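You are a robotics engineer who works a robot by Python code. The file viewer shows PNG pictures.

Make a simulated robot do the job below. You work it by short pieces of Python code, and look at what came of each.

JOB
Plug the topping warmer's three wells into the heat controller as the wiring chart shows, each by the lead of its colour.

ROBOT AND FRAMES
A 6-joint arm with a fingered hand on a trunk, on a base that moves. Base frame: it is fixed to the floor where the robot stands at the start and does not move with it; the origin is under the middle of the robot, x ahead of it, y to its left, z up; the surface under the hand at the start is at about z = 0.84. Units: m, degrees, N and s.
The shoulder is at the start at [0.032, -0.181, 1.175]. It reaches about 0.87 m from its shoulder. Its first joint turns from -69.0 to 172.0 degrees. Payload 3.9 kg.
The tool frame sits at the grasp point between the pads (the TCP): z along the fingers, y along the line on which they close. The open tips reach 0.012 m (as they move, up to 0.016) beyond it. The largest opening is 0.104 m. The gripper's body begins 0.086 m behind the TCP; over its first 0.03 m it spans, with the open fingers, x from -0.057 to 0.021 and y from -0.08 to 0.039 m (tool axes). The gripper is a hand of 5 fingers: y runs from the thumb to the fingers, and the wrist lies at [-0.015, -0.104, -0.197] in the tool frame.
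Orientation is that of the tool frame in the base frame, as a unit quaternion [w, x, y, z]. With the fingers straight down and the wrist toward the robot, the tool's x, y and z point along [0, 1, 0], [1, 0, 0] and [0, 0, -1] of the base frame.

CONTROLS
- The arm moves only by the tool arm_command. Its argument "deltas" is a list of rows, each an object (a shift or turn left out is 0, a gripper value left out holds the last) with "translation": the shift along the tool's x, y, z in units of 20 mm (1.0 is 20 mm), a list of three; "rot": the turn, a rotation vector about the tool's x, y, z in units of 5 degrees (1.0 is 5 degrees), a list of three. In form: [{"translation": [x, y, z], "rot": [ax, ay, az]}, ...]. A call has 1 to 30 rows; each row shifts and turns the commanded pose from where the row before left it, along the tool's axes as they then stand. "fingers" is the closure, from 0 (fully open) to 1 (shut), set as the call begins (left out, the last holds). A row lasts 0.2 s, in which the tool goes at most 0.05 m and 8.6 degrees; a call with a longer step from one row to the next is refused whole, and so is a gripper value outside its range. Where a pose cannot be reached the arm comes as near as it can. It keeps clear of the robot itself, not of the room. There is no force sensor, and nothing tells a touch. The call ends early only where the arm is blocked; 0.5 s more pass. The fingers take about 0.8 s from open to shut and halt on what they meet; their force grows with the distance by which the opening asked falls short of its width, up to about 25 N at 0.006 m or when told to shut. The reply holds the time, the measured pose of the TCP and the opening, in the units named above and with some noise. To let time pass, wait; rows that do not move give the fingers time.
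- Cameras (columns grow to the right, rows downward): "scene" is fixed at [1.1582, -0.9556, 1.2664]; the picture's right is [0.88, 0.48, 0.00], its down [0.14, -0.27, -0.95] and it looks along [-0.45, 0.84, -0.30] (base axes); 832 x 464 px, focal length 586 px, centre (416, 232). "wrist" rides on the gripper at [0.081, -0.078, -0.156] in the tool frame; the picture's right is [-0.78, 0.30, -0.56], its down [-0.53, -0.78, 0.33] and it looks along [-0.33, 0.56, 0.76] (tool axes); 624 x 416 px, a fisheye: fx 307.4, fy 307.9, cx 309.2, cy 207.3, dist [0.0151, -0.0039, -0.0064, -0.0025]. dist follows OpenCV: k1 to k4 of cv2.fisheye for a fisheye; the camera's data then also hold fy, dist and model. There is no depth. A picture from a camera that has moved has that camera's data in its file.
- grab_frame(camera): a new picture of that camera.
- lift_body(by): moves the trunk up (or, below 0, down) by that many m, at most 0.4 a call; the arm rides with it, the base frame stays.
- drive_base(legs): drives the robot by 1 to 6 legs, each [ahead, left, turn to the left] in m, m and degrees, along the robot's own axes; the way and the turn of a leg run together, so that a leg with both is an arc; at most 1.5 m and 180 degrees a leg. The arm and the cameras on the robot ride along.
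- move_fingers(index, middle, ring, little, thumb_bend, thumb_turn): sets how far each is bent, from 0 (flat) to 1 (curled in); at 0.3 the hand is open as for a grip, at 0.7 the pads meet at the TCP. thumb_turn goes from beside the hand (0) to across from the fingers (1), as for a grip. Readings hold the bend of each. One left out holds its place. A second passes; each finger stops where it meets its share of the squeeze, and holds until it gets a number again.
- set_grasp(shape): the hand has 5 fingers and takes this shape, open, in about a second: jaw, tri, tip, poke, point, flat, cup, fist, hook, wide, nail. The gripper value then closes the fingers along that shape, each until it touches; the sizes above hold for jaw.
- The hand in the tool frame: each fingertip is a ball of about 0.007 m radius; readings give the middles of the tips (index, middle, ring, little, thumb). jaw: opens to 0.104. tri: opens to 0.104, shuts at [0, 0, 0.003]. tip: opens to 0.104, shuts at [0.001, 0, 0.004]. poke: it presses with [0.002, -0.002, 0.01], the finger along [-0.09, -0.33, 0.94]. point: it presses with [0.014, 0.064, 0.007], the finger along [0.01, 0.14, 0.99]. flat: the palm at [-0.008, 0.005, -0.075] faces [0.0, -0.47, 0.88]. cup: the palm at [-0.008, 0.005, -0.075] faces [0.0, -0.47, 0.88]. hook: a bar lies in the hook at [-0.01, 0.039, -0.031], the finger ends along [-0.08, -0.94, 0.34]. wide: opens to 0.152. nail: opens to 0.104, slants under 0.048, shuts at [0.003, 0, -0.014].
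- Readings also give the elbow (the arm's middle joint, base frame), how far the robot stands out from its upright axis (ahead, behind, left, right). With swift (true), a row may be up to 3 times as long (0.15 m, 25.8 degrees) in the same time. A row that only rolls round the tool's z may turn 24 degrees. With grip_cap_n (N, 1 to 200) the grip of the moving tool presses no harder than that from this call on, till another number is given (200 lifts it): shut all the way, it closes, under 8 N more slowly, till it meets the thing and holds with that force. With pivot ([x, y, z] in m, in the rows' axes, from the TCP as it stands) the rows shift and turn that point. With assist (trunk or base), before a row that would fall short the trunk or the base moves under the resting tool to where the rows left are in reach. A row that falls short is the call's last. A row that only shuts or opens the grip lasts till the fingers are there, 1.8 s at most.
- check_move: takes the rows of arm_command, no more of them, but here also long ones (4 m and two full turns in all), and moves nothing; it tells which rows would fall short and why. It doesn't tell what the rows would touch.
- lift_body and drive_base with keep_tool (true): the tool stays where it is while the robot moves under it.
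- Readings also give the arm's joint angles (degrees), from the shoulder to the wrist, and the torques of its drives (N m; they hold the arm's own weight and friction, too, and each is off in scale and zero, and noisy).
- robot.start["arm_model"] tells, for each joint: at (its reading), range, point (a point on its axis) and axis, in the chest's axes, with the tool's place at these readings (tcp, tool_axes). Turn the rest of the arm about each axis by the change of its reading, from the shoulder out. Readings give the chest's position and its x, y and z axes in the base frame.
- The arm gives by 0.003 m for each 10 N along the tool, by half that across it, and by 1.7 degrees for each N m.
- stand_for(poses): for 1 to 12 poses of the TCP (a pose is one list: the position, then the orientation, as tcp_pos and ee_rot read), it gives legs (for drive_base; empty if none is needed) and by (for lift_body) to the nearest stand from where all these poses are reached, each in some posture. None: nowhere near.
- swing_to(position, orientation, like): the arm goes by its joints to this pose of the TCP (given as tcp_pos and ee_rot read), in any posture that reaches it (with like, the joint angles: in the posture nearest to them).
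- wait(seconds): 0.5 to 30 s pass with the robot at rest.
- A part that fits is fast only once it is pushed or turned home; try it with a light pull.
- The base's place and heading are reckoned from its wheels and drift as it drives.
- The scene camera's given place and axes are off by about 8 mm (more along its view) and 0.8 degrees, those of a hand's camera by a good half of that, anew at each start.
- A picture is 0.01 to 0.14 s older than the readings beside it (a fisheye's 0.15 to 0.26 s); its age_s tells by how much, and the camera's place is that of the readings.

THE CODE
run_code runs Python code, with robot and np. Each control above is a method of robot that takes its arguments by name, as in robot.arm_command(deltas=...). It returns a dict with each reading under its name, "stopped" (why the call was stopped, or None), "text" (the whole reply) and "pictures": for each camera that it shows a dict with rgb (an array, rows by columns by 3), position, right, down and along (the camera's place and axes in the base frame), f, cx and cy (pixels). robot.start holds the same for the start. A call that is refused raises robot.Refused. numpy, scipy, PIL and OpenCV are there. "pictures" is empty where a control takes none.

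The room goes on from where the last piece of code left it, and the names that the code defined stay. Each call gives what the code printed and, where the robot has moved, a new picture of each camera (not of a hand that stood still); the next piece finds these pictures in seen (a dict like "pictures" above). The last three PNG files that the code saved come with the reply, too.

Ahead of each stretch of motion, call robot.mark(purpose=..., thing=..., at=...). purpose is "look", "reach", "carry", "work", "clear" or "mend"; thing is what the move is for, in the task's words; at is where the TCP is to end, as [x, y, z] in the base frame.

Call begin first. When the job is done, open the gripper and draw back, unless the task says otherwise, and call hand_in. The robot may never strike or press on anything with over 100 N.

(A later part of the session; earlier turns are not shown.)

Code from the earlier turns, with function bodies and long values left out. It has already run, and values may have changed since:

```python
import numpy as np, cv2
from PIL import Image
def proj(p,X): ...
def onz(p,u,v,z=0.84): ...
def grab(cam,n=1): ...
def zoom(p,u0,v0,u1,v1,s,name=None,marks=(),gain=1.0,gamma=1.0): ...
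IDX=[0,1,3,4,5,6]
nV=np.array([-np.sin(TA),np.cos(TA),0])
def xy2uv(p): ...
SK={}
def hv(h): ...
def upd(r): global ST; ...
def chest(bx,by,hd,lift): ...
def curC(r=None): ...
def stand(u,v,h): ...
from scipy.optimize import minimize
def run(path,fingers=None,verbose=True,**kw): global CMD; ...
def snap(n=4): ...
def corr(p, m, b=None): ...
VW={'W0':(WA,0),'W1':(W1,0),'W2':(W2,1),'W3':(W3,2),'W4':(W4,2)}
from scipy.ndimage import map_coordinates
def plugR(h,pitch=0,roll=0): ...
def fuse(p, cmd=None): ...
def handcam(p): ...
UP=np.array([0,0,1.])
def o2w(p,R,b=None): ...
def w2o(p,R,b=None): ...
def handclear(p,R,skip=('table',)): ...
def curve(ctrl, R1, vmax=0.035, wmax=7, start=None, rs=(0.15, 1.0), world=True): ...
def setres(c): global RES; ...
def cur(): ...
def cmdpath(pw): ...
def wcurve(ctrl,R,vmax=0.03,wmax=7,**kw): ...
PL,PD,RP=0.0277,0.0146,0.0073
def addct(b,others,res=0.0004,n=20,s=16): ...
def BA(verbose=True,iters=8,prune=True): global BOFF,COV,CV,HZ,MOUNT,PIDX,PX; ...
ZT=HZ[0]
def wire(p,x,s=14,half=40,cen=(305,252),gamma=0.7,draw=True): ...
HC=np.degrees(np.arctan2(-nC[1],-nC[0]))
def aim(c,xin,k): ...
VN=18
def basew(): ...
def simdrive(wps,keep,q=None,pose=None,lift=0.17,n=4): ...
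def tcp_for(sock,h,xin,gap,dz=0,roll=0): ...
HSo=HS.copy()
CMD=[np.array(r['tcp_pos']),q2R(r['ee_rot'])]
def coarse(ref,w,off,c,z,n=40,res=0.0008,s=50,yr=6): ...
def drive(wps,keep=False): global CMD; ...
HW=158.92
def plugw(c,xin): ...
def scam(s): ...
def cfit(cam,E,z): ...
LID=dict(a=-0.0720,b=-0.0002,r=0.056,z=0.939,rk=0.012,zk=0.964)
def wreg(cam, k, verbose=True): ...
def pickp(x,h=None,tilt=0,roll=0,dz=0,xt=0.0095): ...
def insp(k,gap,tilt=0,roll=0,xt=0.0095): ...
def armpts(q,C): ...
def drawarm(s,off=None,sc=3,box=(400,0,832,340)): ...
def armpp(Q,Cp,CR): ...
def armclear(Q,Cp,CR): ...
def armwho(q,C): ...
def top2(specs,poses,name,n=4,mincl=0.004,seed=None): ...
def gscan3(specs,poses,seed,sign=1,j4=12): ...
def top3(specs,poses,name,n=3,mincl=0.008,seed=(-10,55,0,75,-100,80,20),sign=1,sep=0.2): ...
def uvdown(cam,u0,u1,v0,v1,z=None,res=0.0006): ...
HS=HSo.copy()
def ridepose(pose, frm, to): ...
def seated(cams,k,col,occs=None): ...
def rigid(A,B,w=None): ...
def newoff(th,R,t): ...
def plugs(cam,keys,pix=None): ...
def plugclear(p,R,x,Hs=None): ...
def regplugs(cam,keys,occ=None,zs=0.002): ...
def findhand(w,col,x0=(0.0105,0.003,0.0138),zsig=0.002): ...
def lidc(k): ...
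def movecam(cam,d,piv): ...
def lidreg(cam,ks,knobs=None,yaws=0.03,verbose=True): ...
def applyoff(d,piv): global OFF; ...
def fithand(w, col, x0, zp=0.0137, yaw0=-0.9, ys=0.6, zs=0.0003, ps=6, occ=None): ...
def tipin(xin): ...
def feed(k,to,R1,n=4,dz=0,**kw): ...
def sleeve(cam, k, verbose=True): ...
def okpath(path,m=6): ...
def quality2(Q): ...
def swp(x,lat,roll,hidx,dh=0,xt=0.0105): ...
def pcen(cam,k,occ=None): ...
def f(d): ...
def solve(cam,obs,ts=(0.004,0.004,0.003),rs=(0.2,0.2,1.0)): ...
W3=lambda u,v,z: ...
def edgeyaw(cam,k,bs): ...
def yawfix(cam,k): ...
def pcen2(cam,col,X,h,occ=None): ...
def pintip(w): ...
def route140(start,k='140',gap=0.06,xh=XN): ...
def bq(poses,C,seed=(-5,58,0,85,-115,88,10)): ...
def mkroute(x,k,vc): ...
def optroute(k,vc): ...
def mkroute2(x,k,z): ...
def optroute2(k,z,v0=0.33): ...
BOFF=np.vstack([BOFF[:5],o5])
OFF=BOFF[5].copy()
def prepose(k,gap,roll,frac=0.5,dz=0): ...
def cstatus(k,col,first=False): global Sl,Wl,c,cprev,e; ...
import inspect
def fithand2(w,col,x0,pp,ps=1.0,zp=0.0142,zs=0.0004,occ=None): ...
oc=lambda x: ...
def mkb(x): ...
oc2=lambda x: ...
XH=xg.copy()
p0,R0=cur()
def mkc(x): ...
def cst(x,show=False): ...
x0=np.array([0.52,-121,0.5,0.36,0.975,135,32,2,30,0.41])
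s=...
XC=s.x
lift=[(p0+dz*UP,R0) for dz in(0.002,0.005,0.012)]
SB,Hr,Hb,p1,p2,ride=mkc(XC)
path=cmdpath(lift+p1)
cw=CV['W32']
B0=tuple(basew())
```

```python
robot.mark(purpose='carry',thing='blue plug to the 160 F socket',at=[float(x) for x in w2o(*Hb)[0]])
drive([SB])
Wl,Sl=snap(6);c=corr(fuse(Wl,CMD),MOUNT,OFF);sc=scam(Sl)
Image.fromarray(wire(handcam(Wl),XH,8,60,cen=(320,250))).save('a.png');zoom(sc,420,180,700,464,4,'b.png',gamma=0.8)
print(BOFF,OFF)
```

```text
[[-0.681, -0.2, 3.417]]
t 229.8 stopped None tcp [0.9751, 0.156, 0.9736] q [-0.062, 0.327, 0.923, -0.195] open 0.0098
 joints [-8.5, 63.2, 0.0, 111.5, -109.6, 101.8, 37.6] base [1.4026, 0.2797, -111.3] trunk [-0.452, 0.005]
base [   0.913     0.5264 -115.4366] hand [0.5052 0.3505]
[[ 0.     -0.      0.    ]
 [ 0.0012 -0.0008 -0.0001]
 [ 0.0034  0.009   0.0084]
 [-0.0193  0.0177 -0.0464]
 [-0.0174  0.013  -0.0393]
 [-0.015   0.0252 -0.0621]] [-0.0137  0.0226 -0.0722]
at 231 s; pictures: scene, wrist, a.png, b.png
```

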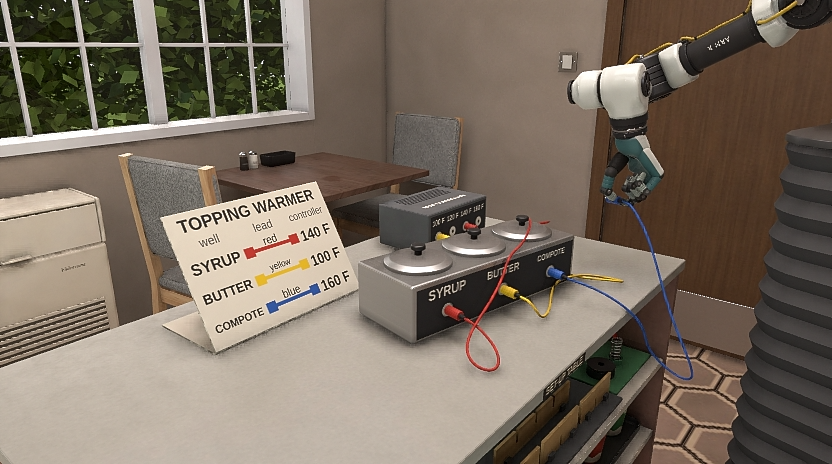

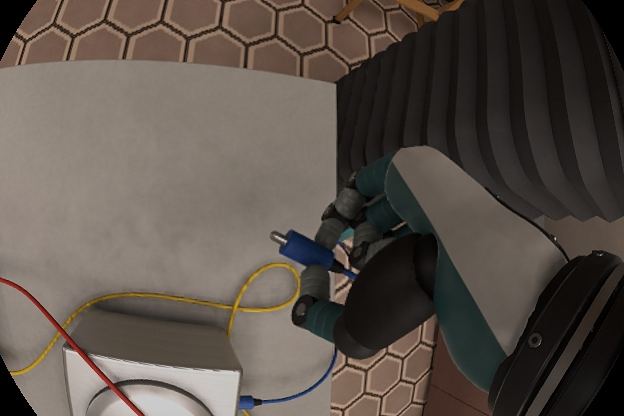

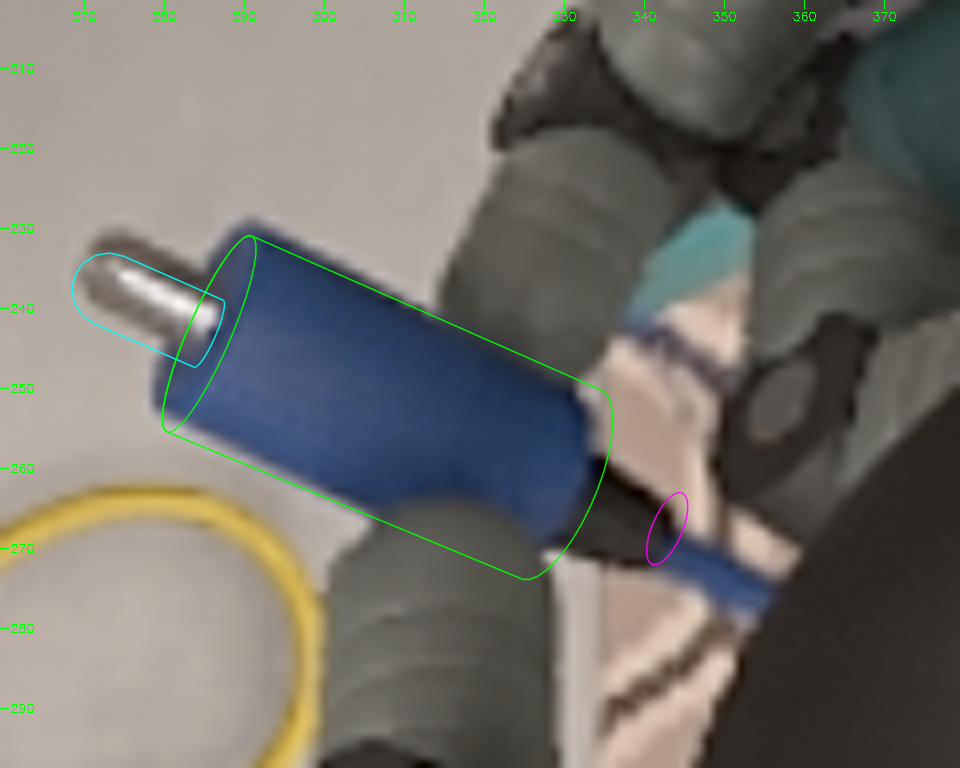

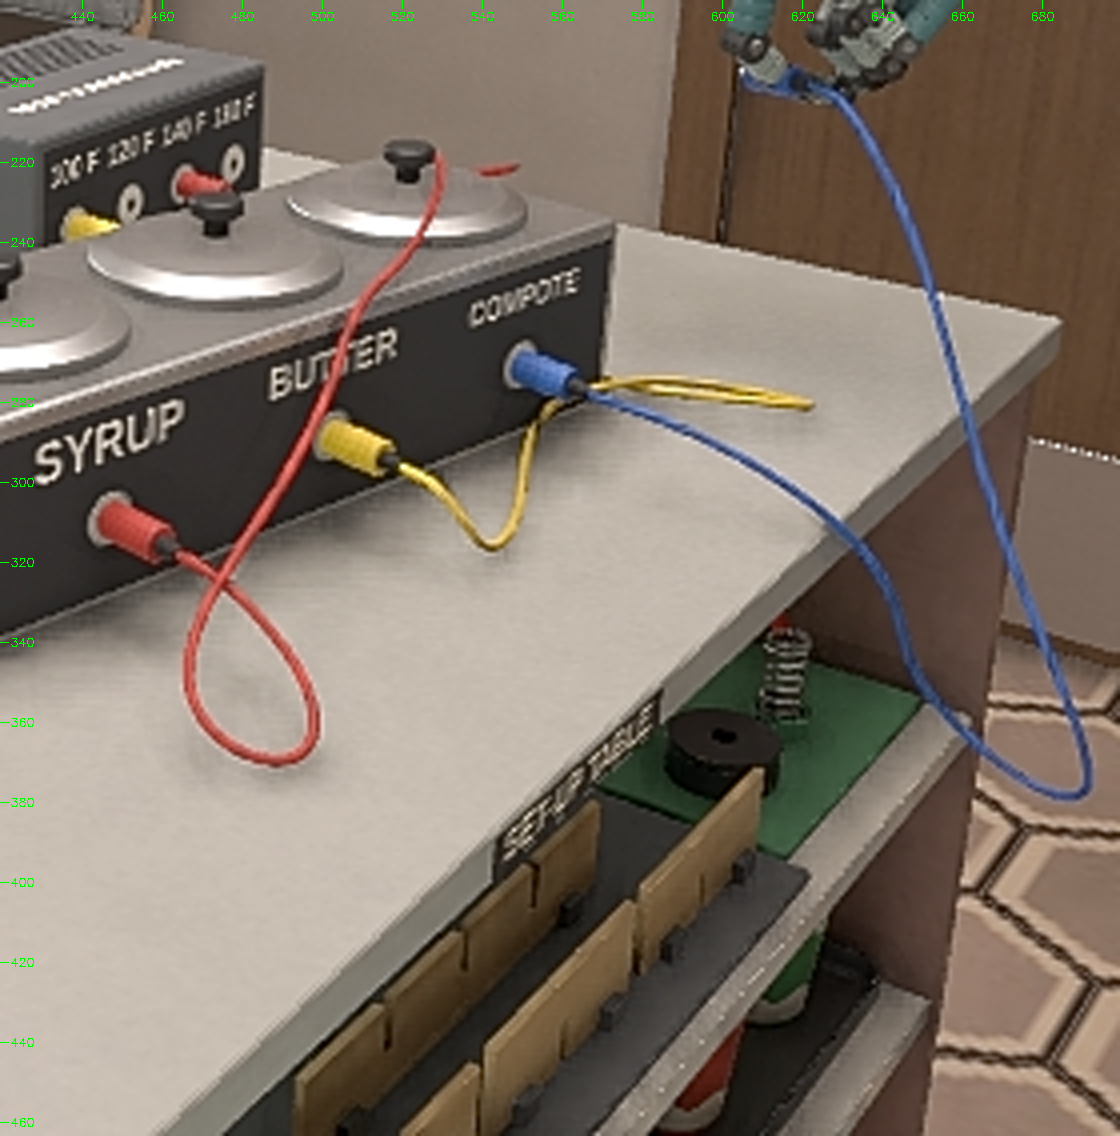

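```python
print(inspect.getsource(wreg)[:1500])
cs=[W3(0.335,0.293,0.935),W3(0.47,0.27,0.935),W3(0.335,0.293,ZT),W3(0.47,0.27,ZT),SK['compote']-PL*hv(HW),SK['compote']-0.0367*hv(HW)]
ring=[np.r_[(lidc('compote')+LID['r']*hv(a_))[:2],LID['z']] for a_ in range(0,360,15)]
zoom(Wl,0,250,340,416,5,'a.png',marks=[proj(c,x) for x in cs+ring],gamma=0.8)
zoom(Wl,262,220,362,290,14,'b.png',gamma=0.55);
```

```text
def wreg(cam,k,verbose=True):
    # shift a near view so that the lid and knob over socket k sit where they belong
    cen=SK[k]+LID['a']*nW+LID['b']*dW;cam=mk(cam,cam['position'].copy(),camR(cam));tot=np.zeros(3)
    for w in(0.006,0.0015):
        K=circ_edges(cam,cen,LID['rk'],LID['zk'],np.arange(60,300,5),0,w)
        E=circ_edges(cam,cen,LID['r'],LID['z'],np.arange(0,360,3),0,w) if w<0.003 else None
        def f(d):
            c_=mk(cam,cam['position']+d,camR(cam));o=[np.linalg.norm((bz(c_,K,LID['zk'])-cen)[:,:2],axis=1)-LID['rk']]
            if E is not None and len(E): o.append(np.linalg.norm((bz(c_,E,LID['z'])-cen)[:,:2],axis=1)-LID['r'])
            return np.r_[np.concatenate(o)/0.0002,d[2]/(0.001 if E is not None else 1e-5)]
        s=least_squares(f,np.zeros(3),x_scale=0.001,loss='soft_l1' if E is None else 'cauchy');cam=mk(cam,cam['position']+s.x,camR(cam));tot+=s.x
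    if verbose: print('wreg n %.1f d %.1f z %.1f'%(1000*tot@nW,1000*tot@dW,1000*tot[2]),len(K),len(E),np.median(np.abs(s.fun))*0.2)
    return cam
at 231 s; pictures: a.png, b.png
```

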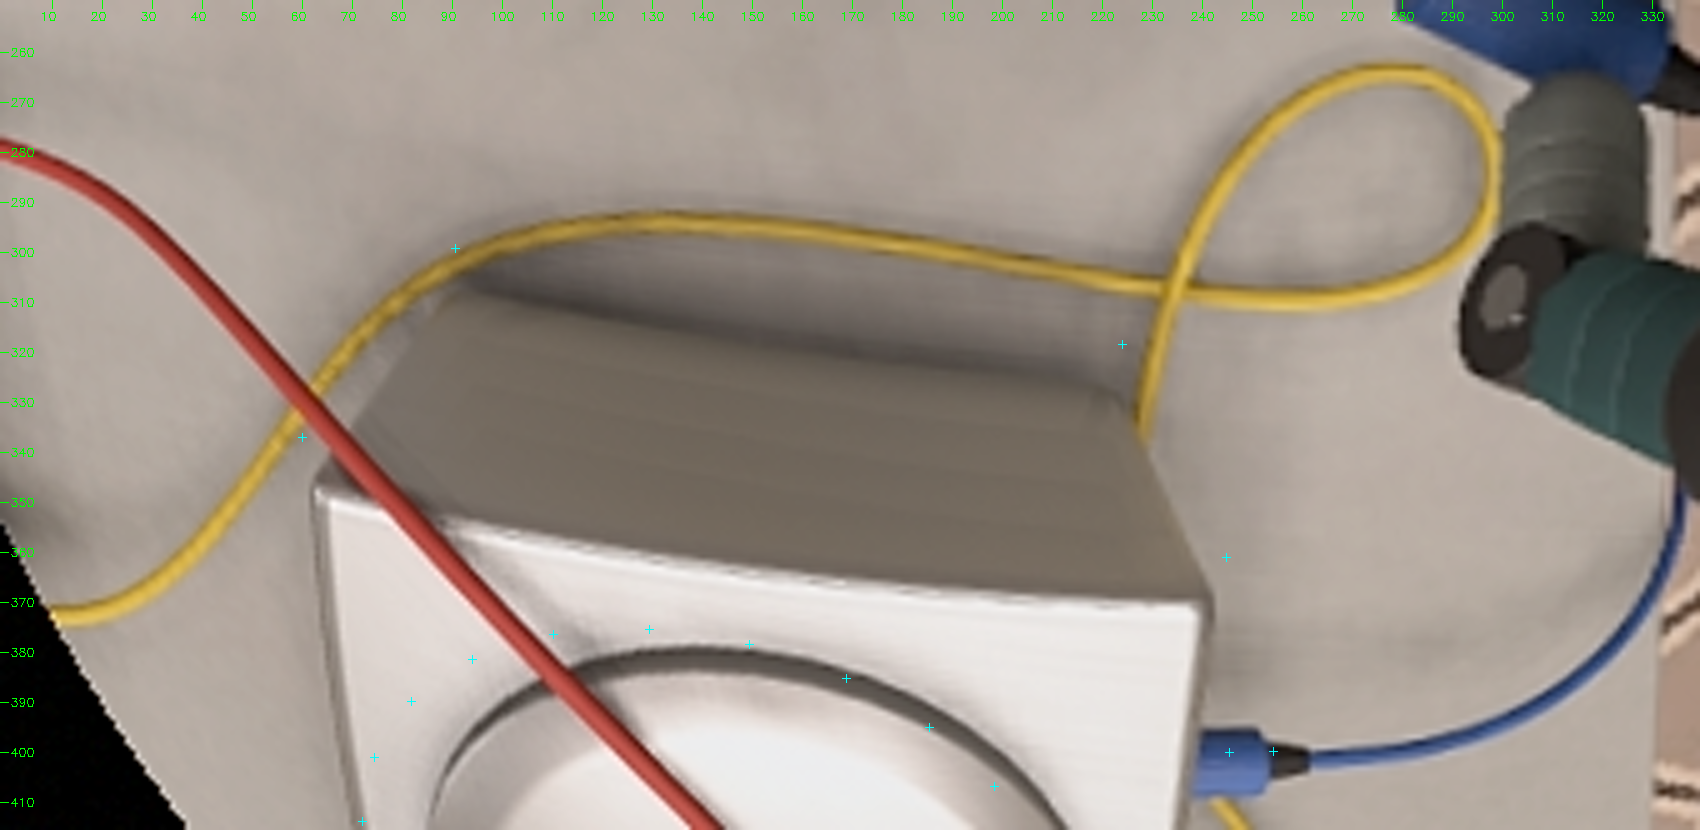

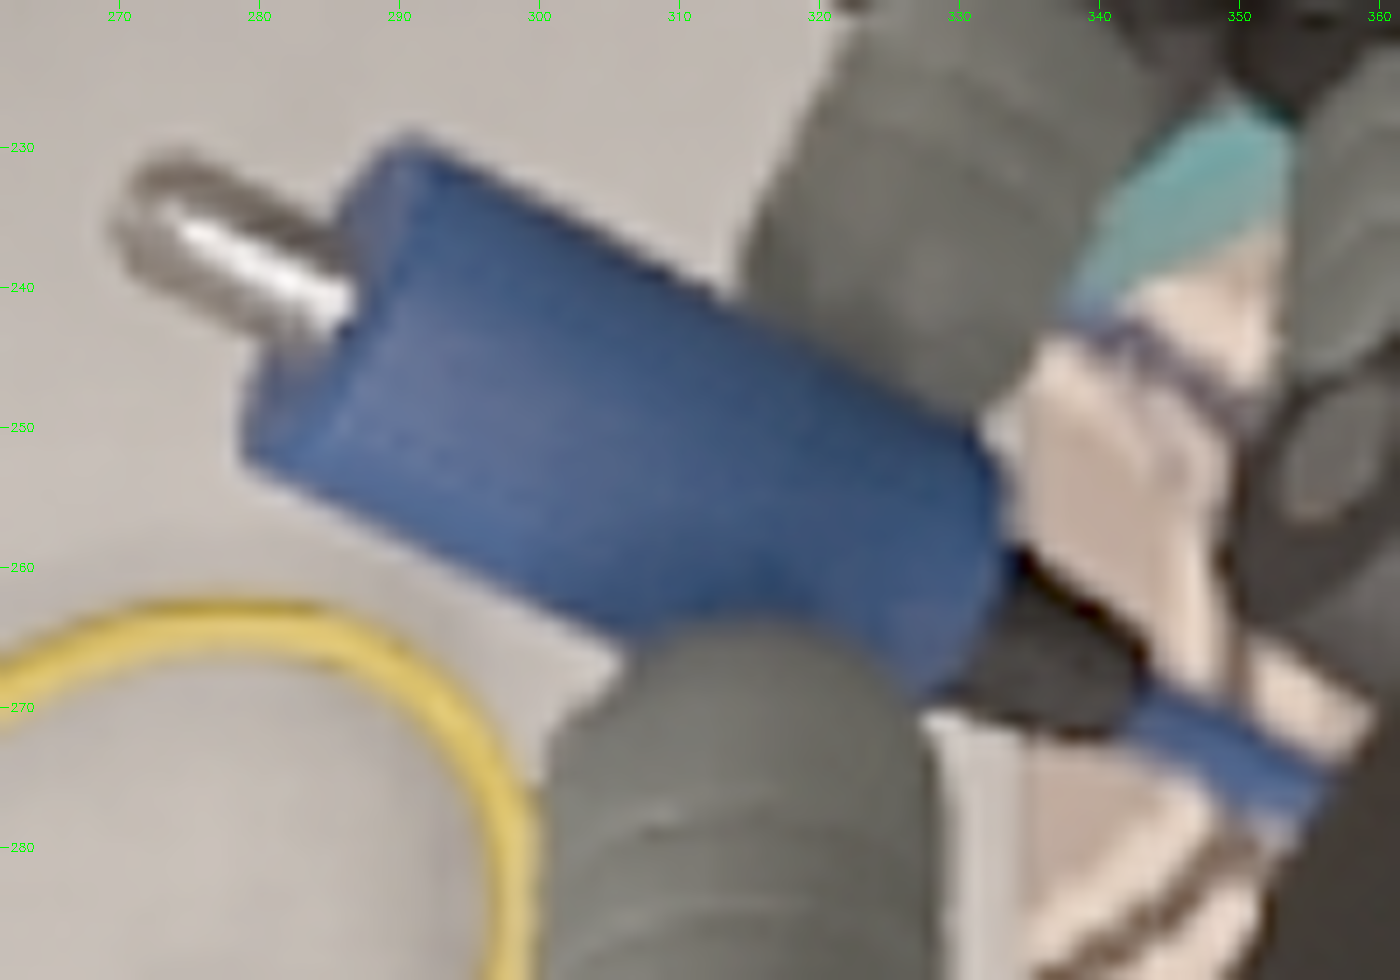

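```python
e1=onz(c,70,350.5,0.9335);e2=onz(c,235,370.3,0.9335);hd=np.degrees(np.arctan2(*(e1-e2)[1::-1]));print('edge heading',hd,HW)
ob=onz(c,261.5,402,SK['compote'][2]);tgt=SK['compote']-0.037*hv(HW)
d=np.r_[(tgt-ob)[:2],0,np.radians(HW-hd)];print(d);c1=movecam(c,d,ob)
c2,d2,piv=lidreg(c1,['compote'],yaws=0.003)
applyoff(d,ob);applyoff(d2*[0.5,0.5,0,0],piv);c=corr(fuse(Wl,CMD),MOUNT,OFF);print(OFF,basew());RES=np.array([0,0,-0.001])
for uv,z in[((0,279),0.895),((0,279),0.91),((30,295),0.915),((60,327),0.935),((90,359),0.945)]: print(uv,z,xy2uv(onz(c,*uv,z)).round(3))
XH=fithand2(Wl,'b',[0.011,0.001,0.013,1,-7.5],-7.5)
Image.fromarray(wire(handcam(Wl),XH,10,50,cen=(312,255))).save('b.png')
for rl in(24,27,30):
    pI=tcp_for(SK['160'],HC,XH,-0.02,0,rl);H=HS[:,:3]@pI[1].T+pI[0]
    seg=np.array([SK['140']-s_*hv(HC) for s_ in np.linspace(0,0.028,8)]);dd=np.linalg.norm(H[:,None]-seg[None],axis=2).min(1)-HS[:,3]-PD/2
    Ho=HSo[:,:3]@pI[1].T+pI[0];do=np.linalg.norm(Ho[:,None]-seg[None],axis=2).min(1)-HSo[:,3]-PD/2
    print(rl,'red plug',dd.min().round(4),do.min().round(4),handclear(*pI),bq([pI,tcp_for(SK['160'],HC,XH,0.04,0.005,rl)],o2w(*curC()),(10,55,0,60,-135,85,-30))[0].round(),(H[:,2]-HS[:,3]-ZT).min().round(3))
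```

```text
edge heading 159.13181392163867 158.92
[-0.0062  0.0057  0.     -0.0037]
lidreg [0.6 4.2 6.3] yaw 0.00 [40] med 0.03 mm
[-0.0195  0.0313 -0.0759] [   0.907     0.5313 -115.6485]
(0, 279) 0.895 [0.255 0.329]
(0, 279) 0.91 [0.265 0.333]
(30, 295) 0.915 [0.298 0.323]
(60, 327) 0.935 [0.33  0.308]
(90, 359) 0.945 [0.352 0.289]
inhand [ 0.0119  0.0019  0.013   0.0387 -7.5194] rms 0.53
24 red plug 0.0138 0.0138 (np.float64(0.0057025647076761), 'ctrl', 8) [23. 30.] 0.024
27 red plug 0.0155 0.0155 (np.float64(0.00570256470767617), 'ctrl', 8) [28. 34.] 0.023
30 red plug 0.0172 0.0172 (np.float64(0.005702564707676031), 'ctrl', 8) [32. 37.] 0.022
at 231 s; pictures: b.png
```

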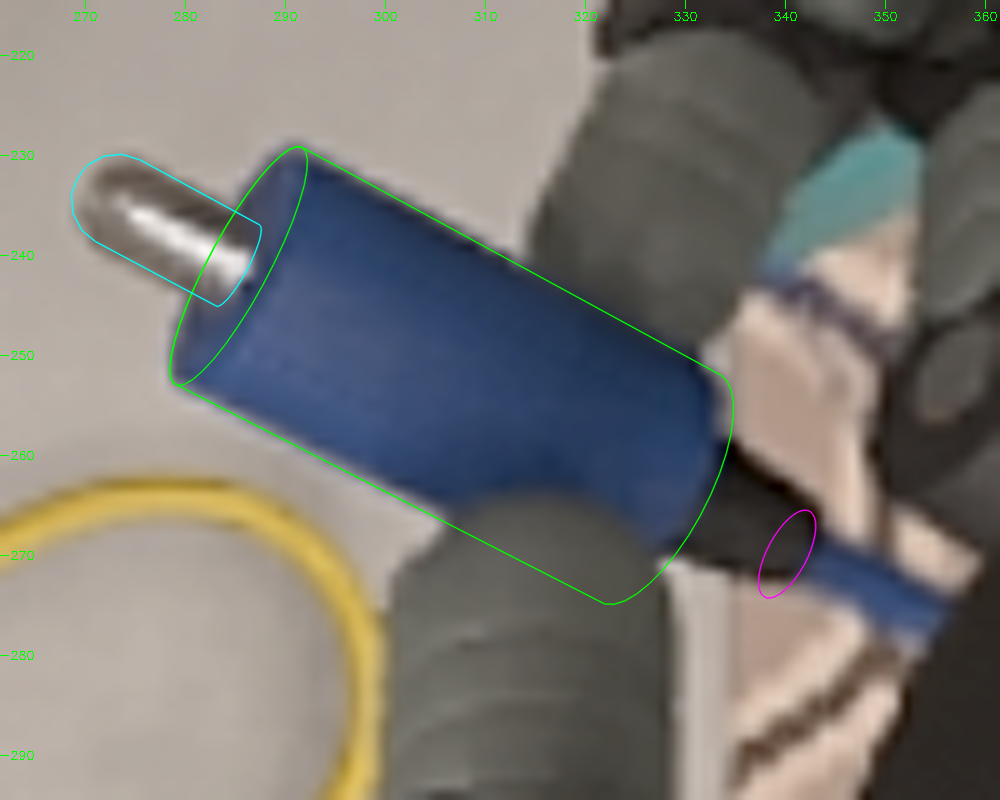

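```python
RC=30;pA,RA_=tcp_for(SK['160'],HC,XH,0.035,0.008,RC);pA=pA+0.008*nV
pw=curve([W3(0.46,0.405,0.96),W3(0.36,0.405,0.915),pA],RA_,0.03,7,start=cur(),rs=(0,0.9));path=cmdpath(pw)
RL=np.concatenate([np.linspace(W3(*a_),W3(*b_),6) for a_,b_ in zip([(0.213,0.32,0.88),(0.26,0.331,0.9),(0.298,0.323,0.915),(0.33,0.308,0.935)],[(0.26,0.331,0.9),(0.298,0.323,0.915),(0.33,0.308,0.935),(0.352,0.289,0.945)])])
print([round(float((np.linalg.norm((HS[:,:3]@R_.T+p_)[:,None]-RL[None],axis=2).min(1)-HS[:,3]).min()),3) for p_,R_ in pw])
if okpath(path):
    robot.mark(purpose='carry',thing='blue plug to the 160 F socket',at=[float(x) for x in w2o(pA,RA_)[0]])
    run(path,fingers=1,grip_cap_n=5)
    Wl,Sl=snap(6);zoom(Wl,262,215,362,285,14,'b.png',gamma=0.55)
```

```text
[0.137, 0.127, 0.112, 0.098, 0.084, 0.069, 0.056, 0.045, 0.034, 0.027, 0.022, 0.021]
n 12 margin -11 arm 0.144 ik 0.0197 hand 0.061 ctrl #8 at row 11 end [-77. 114.  67. -43.  31. -39.]
quality [18, 16, 2, 3, 18, 12, 2, 12, 3, -4, -8, -11] | would fall short: row 3, 4, 5, 6 (row 3: the arm can't take that pose from this posture; short by 0.007 m and 1.0 degrees; another posture of the arm
at 231 s; pictures: scene, wrist
```

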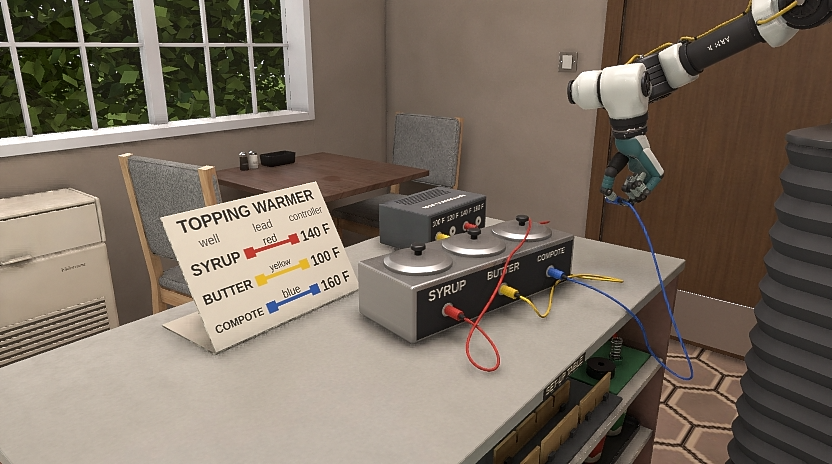

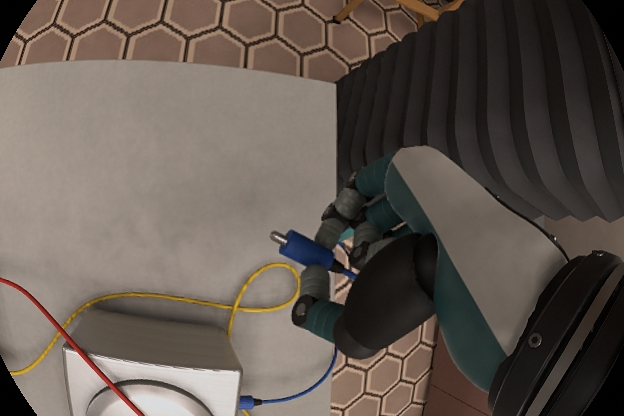

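```python
print(xy2uv(cur()[0]))
for v1,v2 in[(0.385,0.40),(0.375,0.395),(0.37,0.39)]:
    pw=curve([W3(0.45,v1,0.96),W3(0.35,v2,0.915),pA],RA_,0.03,7,start=cur(),rs=(0,0.9));path=cmdpath(pw)
    print([round(float((np.linalg.norm((HS[:,:3]@R_.T+p_)[:,None]-RL[None],axis=2).min(1)-HS[:,3]).min()),3) for p_,R_ in pw]);okpath(path)
```

```text
[0.4982 0.3554]
[0.134, 0.12, 0.104, 0.088, 0.076, 0.062, 0.05, 0.042, 0.033, 0.027, 0.022, 0.021]
n 12 margin 17 arm 0.141 ik 0.0016 hand 0.061 ctrl #8 at row 11 end [  -6.   64.   64. -121.   76.  -32.]
quality [17, 20, 14, 6, 1, 2, 11, 20, 27, 32, 34, 35] | would fall short: row 5, 6 (row 5: the arm can't take that pose from this posture; short by 0.026 m and 5.0 degrees; another posture of the arm reache
[0.133, 0.118, 0.1, 0.084, 0.071, 0.058, 0.046, 0.039, 0.031, 0.026, 0.022, 0.021]
n 12 margin 16 arm 0.141 ik 0.0001 hand 0.060 warmer #2 at row 7 end [  -6.   64.   64. -121.   76.  -32.]
quality [16, 22, 17, 13, 10, 11, 16, 22, 28, 32, 35, 35] | every row is in reach
[0.133, 0.117, 0.098, 0.081, 0.068, 0.055, 0.043, 0.037, 0.03, 0.025, 0.022, 0.021]
n 12 margin 16 arm 0.141 ik 0.0001 hand 0.058 warmer #2 at row 7 end [  -6.   64.   64. -121.   76.  -32.]
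quality [16, 21, 19, 16, 14, 15, 18, 23, 28, 32, 35, 35] | every row is in reach
at 231 s; pictures: scene, wrist
```

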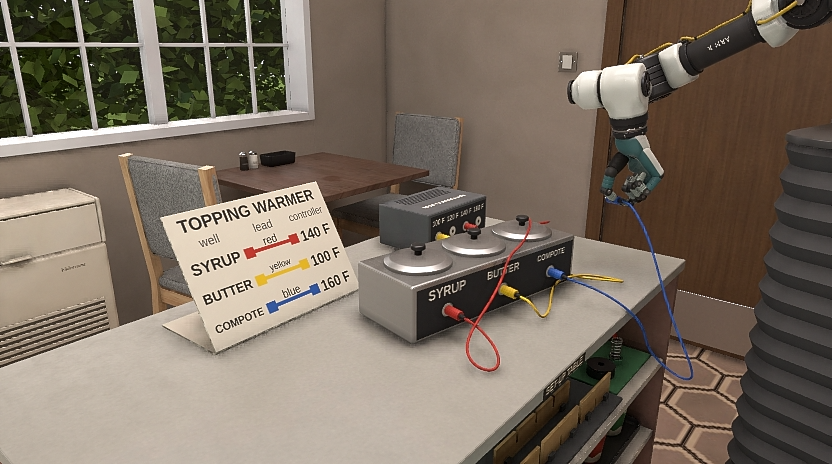

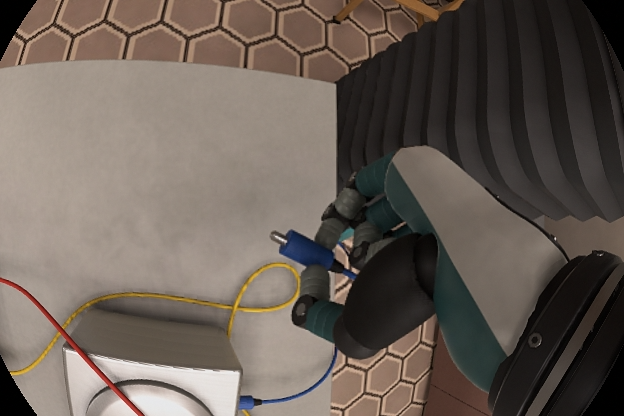

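```python
robot.mark(purpose='carry',thing='blue plug to the 160 F socket',at=[float(x) for x in w2o(pA,RA_)[0]])
run(path,fingers=1,grip_cap_n=5)
Wl,Sl=snap(8);zoom(Wl,262,215,362,285,14,'b.png',gamma=0.55)
c=corr(fuse(Wl,CMD),MOUNT,OFF);zoom(Wl,120,120,400,400,4,'a.png',marks=[proj(c,SK[k]) for k in('100','120','140','160')]+[proj(c,SK[k]-0.037*hv(HC)) for k in('100','140')],gamma=0.7);
```

```text
t 234.7 stop None tcp [0.7263 0.2097 0.8783] err mm [-1.9  1.9  2. ] rot err [ 0.03  0.13 -0.33] open 0.0087
   joints [-6.7, 64.9, 0.0, 65.2, -120.2, 75.6, -31.4] tq [5.49, 17.25, 0.51, 1.8, 0.61, 0.06, 0.13]
at 235 s; pictures: scene, wrist, b.png, a.png
```

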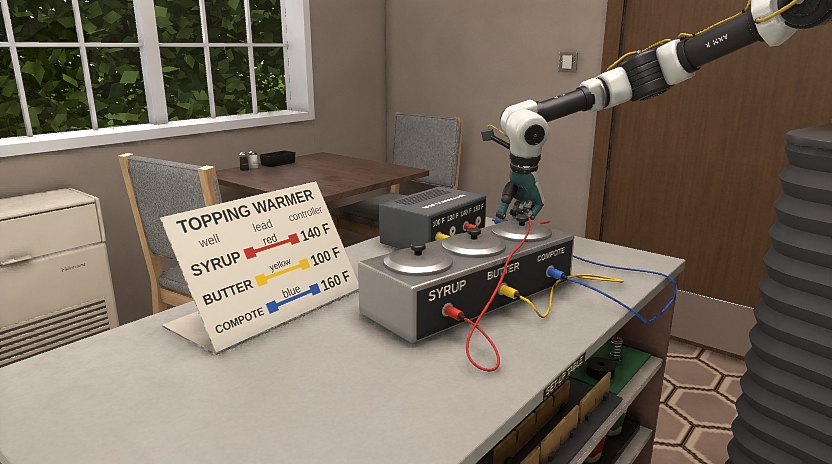

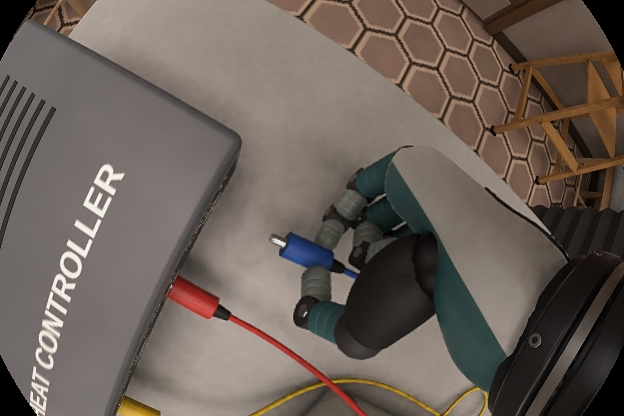

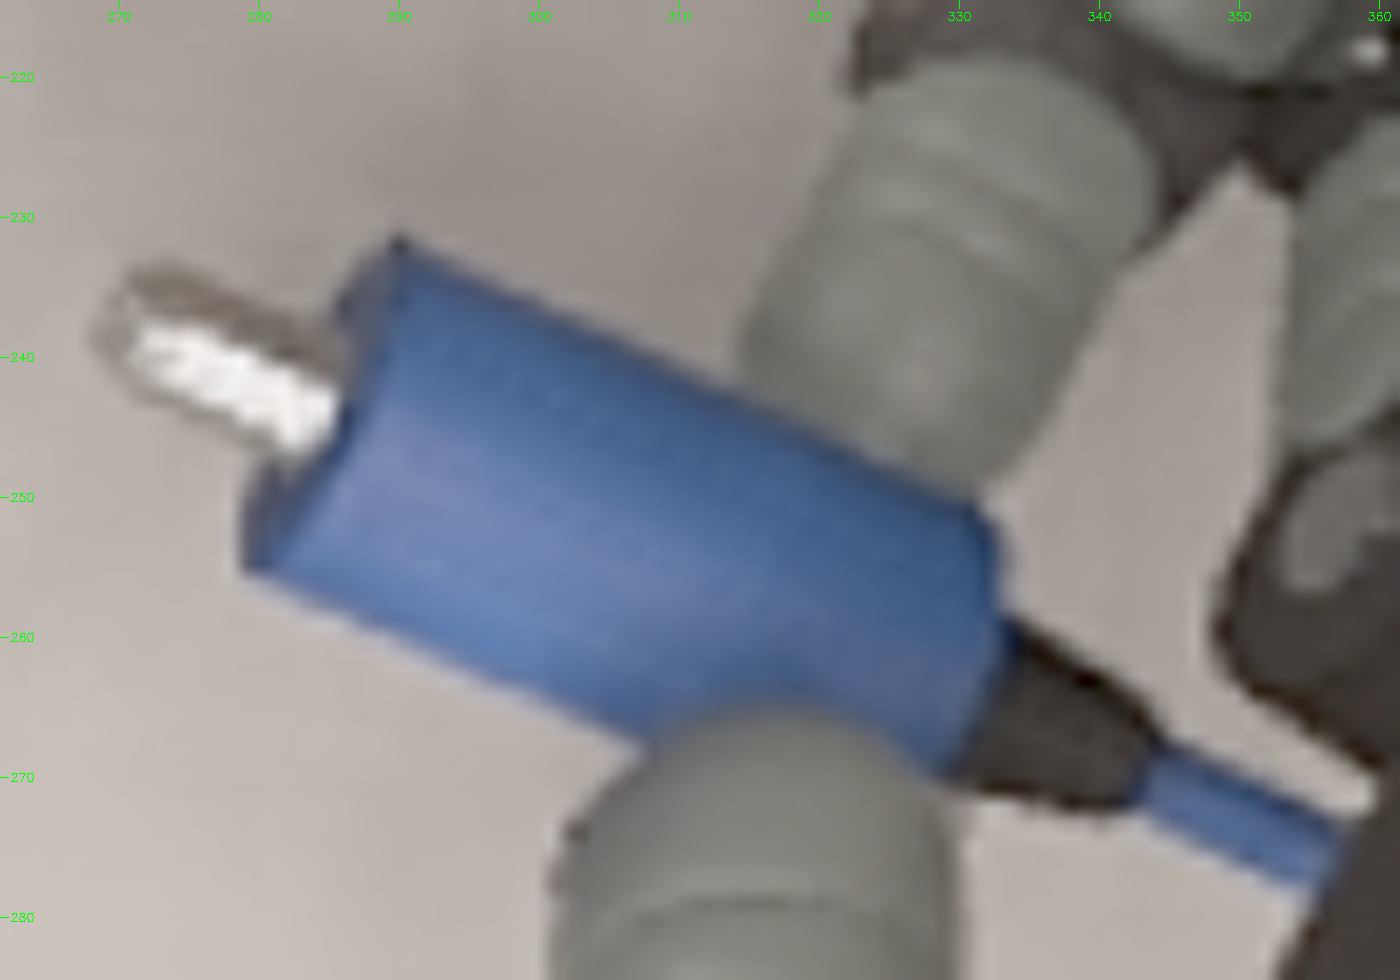

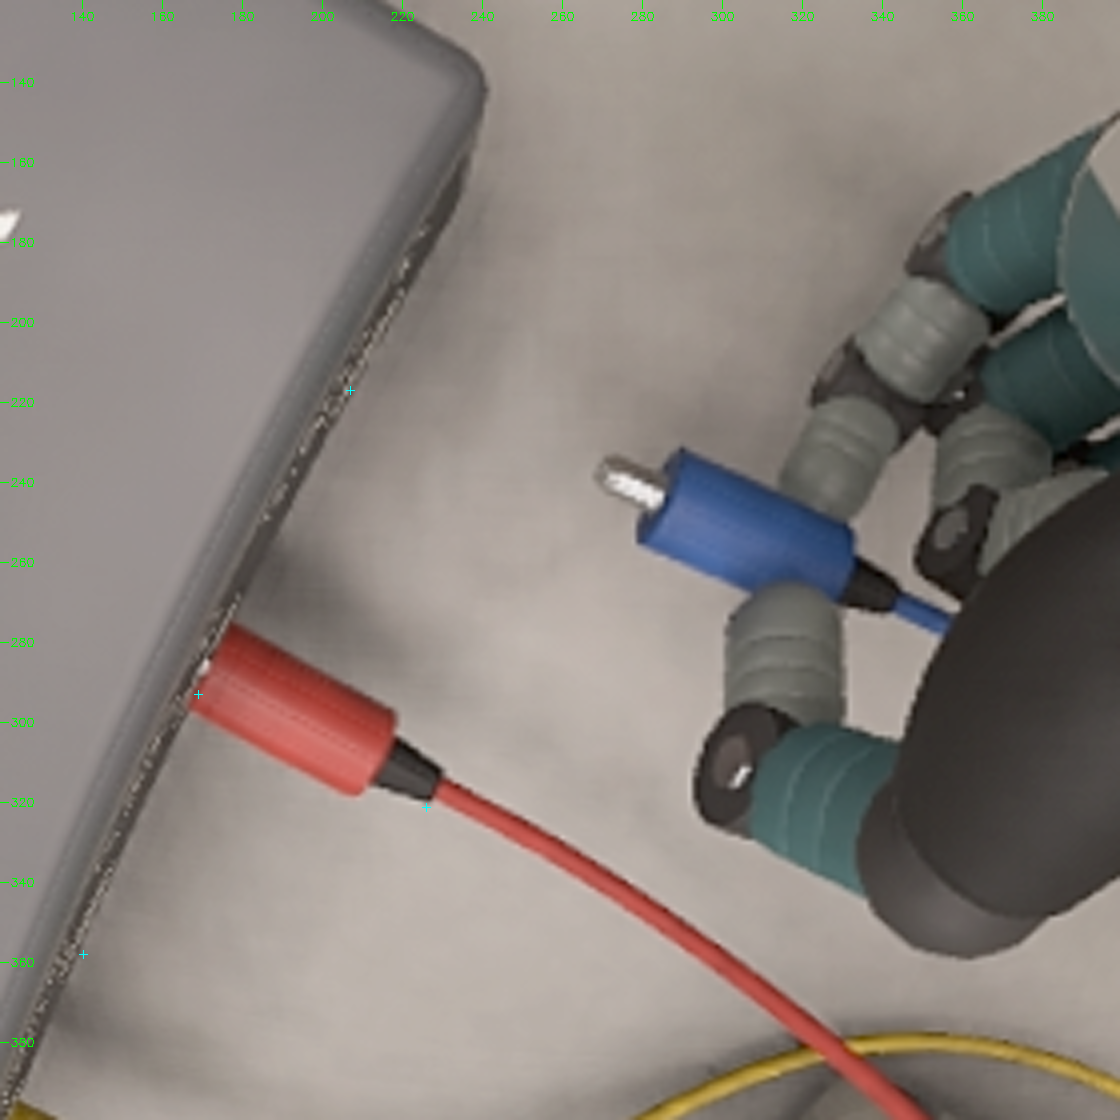

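```python
o=coarse(CV['W32'],fuse(Wl,CMD),OFF,W3(0.11,0.32,0),HZ[1],n=40,res=0.0008,s=25,yr=3)
BOFF=np.vstack([BOFF,o]);STN=len(BOFF)-1;VN+=1;nm='W%d'%VN;VW[nm]=(fuse(Wl,CMD),STN);addct(nm,('W9','W18','WG1','W32'));BA(2,iters=5);OFF=BOFF[STN].copy();ZT=HZ[0]
for k in SK:
    if 'h'+k in PX: SK[k]=PX['h'+k].copy()
c=CV[nm];setres(c);sleeve(c,'140');print(basew())
def facew(w,x):
    # measured and modelled width of the plug's front face, at two chords either side of the pin
    cam=handcam(w);R=plugR(x[3],x[4]);a=np.radians(np.arange(0,360,1));C=proj(cam,np.c_[np.full(360,PL/2),PD/2*np.cos(a),PD/2*np.sin(a)]@R.T+x[:3]);m=C.mean(0)
    U,S_,Vt=np.linalg.svd(C-m,full_matrices=False);A_=np.sqrt(2)*S_/np.sqrt(360);n=Vt[1]*np.sign(Vt[1][0]);t=np.arange(-6,6.01,0.5);im=w['rgb'].astype(float)
    for s_ in(-0.6,0.6):
        P=m+s_*A_[0]*Vt[0]+t[:,None]*n;print('model half %.2f'%(A_[1]*0.8),'lum',map_coordinates(im[...,0],P.T[::-1],order=3).round().astype(int).tolist(),'\n   blue',map_coordinates(im[...,2]-im[...,0],P.T[::-1],order=3).round().astype(int).tolist())
XH=fithand2(Wl,'b',[0.011,0.001,0.013,1,-11],-11);aim(c,XH,'160');facew(Wl,XH)
sc=scam(grab('scene',10));u=proj(sc,SK['160']-0.03*hv(HC))
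Image.fromarray(wire(handcam(Wl),XH,12,50,cen=(312,255))).save('a.png')
Image.fromarray(np.hstack([wire(sc,plugw(c,XH),18,24,cen=u,gamma=0.8),wire(sc,plugw(c,XH),18,24,cen=u,gamma=0.8,draw=False)])).save('b.png')
```

```text
score 0.75 off [-18.7  27.4  -3.8]
W9 W38 11 [0.0001 0.0001] [0.0001 0.0001]
W18 W38 11 [0.0001 0.0001] [0.0001 0.0001]
WG1 W38 11 [0.0001 0.0001] [0.0001 0.0001]
W32 W38 11 [0.0001 0.0001] [0.0001 0.0001]
it 4 mount deg [0.31 0.71 0.18] mm [0.7 0.6 6.6] sd [0.5 0.6 0.8] heights [0.8407 0.9353] [0.001  0.0009]
base [[0.0, -0.0, 0.0], [1.2, -0.8, -0.0], [3.4, 9.1, 0.5], [-19.3, 17.7, -2.7], [-17.3, 13.1, -2.3], [-15.0, 25.2, -3.6], [-18.4, 27.6, -3.7]]
W37 [-0.04  0.02 -0.12] [-2.3  0.1 -0.1] | W38 [ 0.03  0.   -0.  ] [-0.   0.   0.3] | 
large: {'cFR:W0': 2.9}
RES [-1.6  1.7  0.8] rot [ 0.12  0.12 -0.28]
140 sleeve end 37.5 mm lat 2.3 (contrast 188)
[   0.9048    0.5348 -115.0419]
inhand [  0.0114   0.0025   0.0125   1.088  -11.0235] rms 0.50
tip: in -33.2 left -3.9 up 8.7 mm; yaw 3.0 pitch -2.4
model half 1.94 lum [142, 142, 142, 144, 147, 147, 134, 105, 73, 51, 39, 32, 29, 28, 27, 26, 27, 33, 41, 48, 54, 58, 59, 57, 55] 
   blue [-20, -19, -19, -19, -18, -15, -11, -5, 1, 8, 14, 18, 21, 25, 31, 37, 45, 54, 62, 69, 73, 74, 75, 75, 75]
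model half 1.94 lum [106, 105, 106, 107, 106, 102, 93, 76, 54, 38, 35, 35, 33, 32, 30, 28, 27, 26, 27, 27, 27, 27, 28, 29, 29] 
   blue [-17, -17, -17, -16, -14, -12, -8, -3, 3, 8, 12, 15, 19, 23, 27, 33, 40, 48, 54, 58, 60, 62, 62, 62, 63]
at 235 s; pictures: a.png, b.png
```

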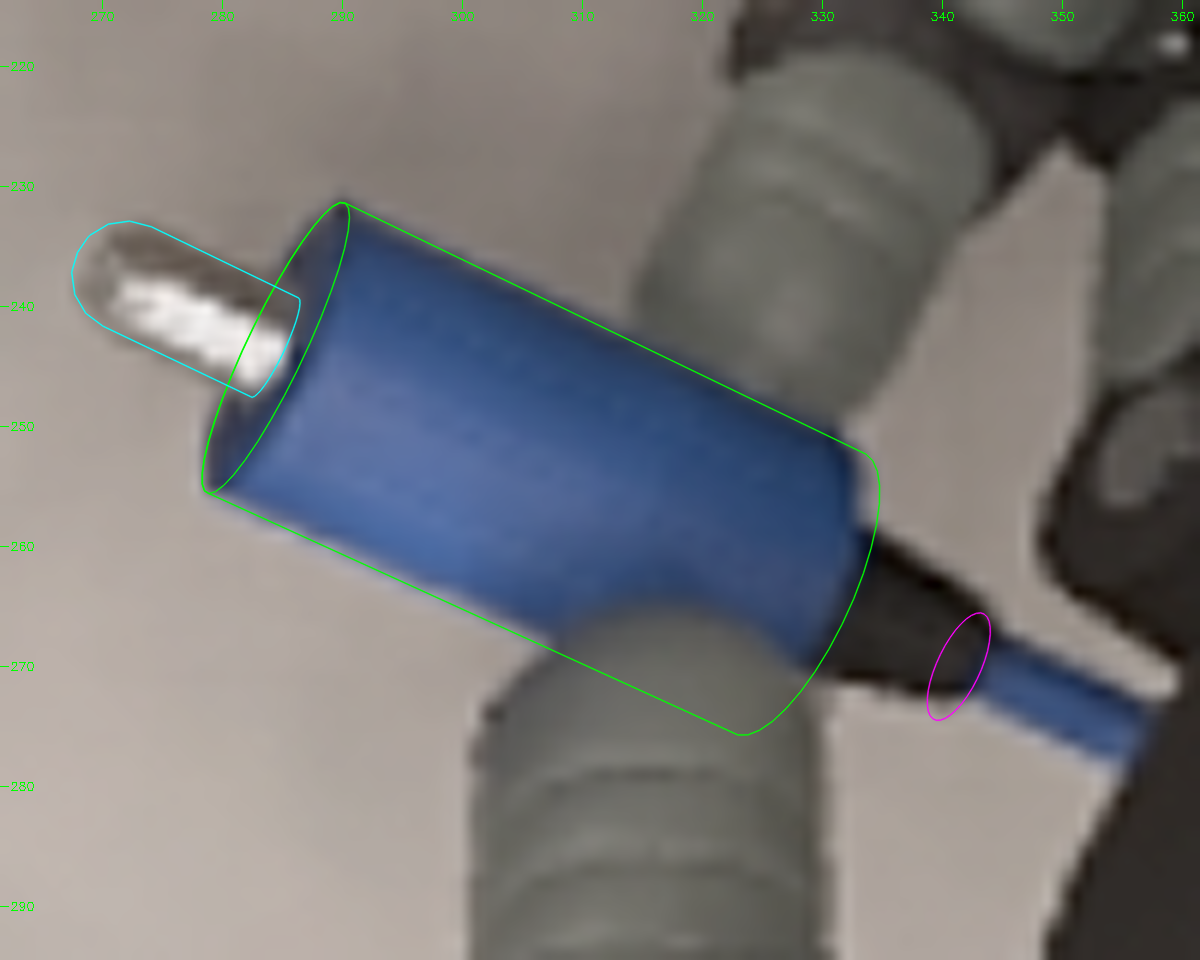

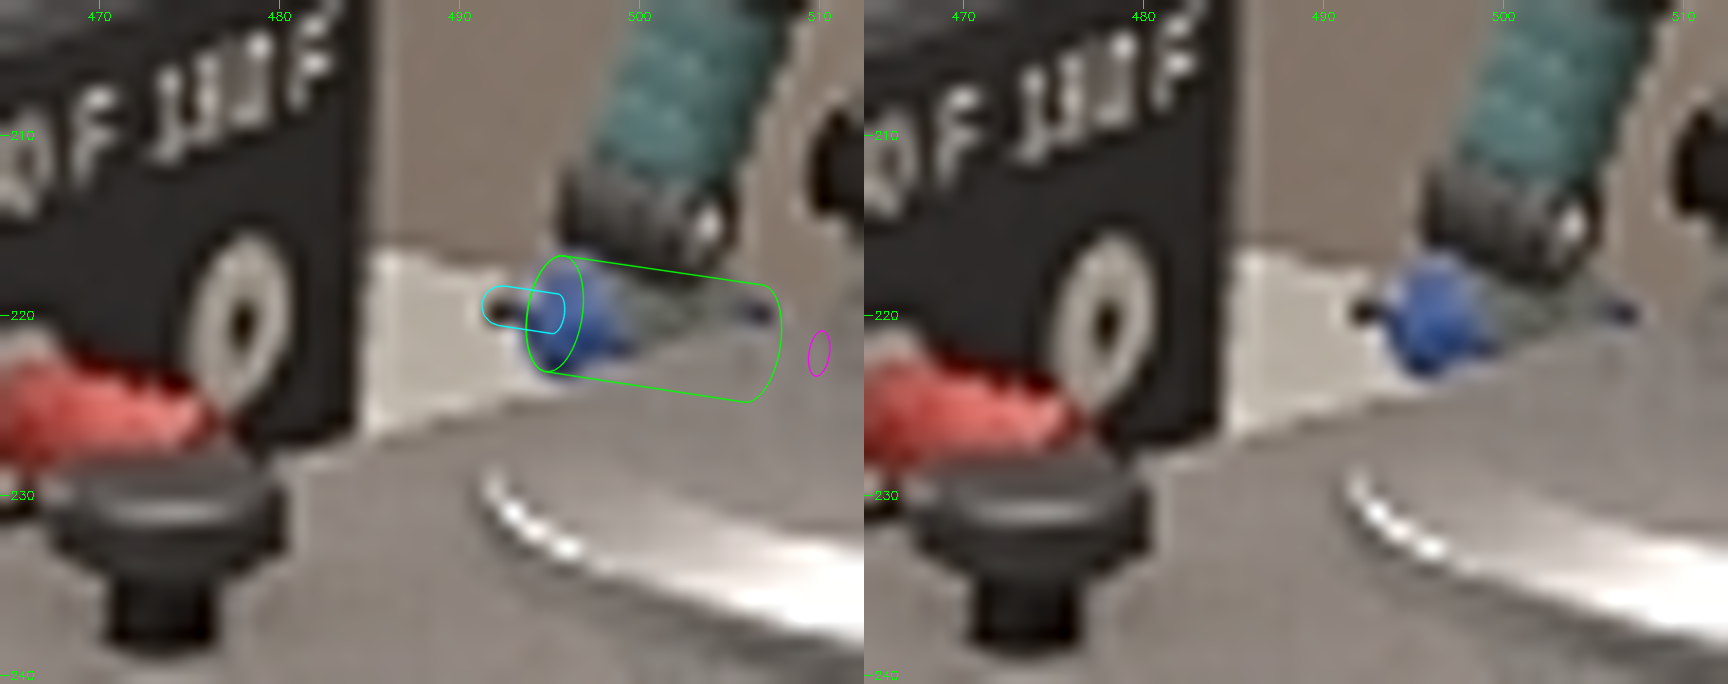

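```python
xr=np.r_[SK['140']-PL/2*hv(HC),HC,0,0,PL,PD];ur=proj(c,xr[:3])
Image.fromarray(wire(c,xr,12,45,cen=ur+[5,0])).save('c.png')
p1,R1=prepose('160',0.004,RC,frac=1)
path=wcurve([p1-0.012*hv(HC),p1],R1,0.009,3,rs=(0,0.8))
if okpath(path):
    robot.mark(purpose='work',thing='blue plug into the 160 F socket',at=[float(x) for x in w2o(*prepose('160',-0.013,RC,frac=1))[0]])
    run(path,fingers=1,grip_cap_n=8)
    cstatus('160','b')
    sc=scam(grab('scene',10));u=proj(sc,SK['160']-0.01*hv(HC))
    Image.fromarray(np.hstack([wire(sc,plugw(c,XH),22,18,cen=u,gamma=0.8),wire(sc,plugw(c,XH),22,18,cen=u,gamma=0.8,draw=False)])).save('b.png')
```

```text
n 6 margin 32 arm 0.126 ik 0.0000 hand 0.032 ctrl #8 at row 5 end [   2.   60.   57. -128.   76.  -34.]
quality [36, 36, 37, 37, 36, 36] | every row is in reach
t 236.2 stop None tcp [0.6966 0.2074 0.8691] err mm [-1.2  1.7  2.9] rot err [ 0.2   0.03 -0.01] open 0.0083
   joints [0.7, 61.1, 0.0, 57.7, -127.0, 75.6, -33.5] tq [5.95, 16.12, 0.6, 2.88, 0.51, 0.03, 0.08]
W9 W39 9 [-0.0017  0.0005] [0.     0.0002]
W18 W39 9 [-0.0017  0.0005] [0.     0.0002]
WG1 W39 9 [-0.0017  0.0005] [0.0001 0.0002]
it 4 mount deg [0.31 0.71 0.18] mm [0.8 0.6 6.5] sd [0.5 0.5 0.8] heights [0.8407 0.9353] [0.001  0.0009]
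base [[0.0, -0.0, 0.0], [1.2, -0.8, -0.0], [3.4, 9.2, 0.5], [-19.3, 17.8, -2.7], [-17.3, 13.1, -2.2], [-15.0, 25.3, -3.6], [-17.4, 27.7, -3.7]]
W38 [ 0.04 -0.01 -0.  ] [-1.   0.   0.2] | W39 [0.   0.02 0.  ] [ 1.  -0.   0.9] | 
large: {'cFR:W0': 2.9}
lag -1.5 d [1.6 0.  1.4]
tip: in -6.6 left -0.4 up 1.4 mm; yaw 0.0 pitch 0.0
at 236 s; pictures: scene, wrist, c.png, a.png, b.png
```

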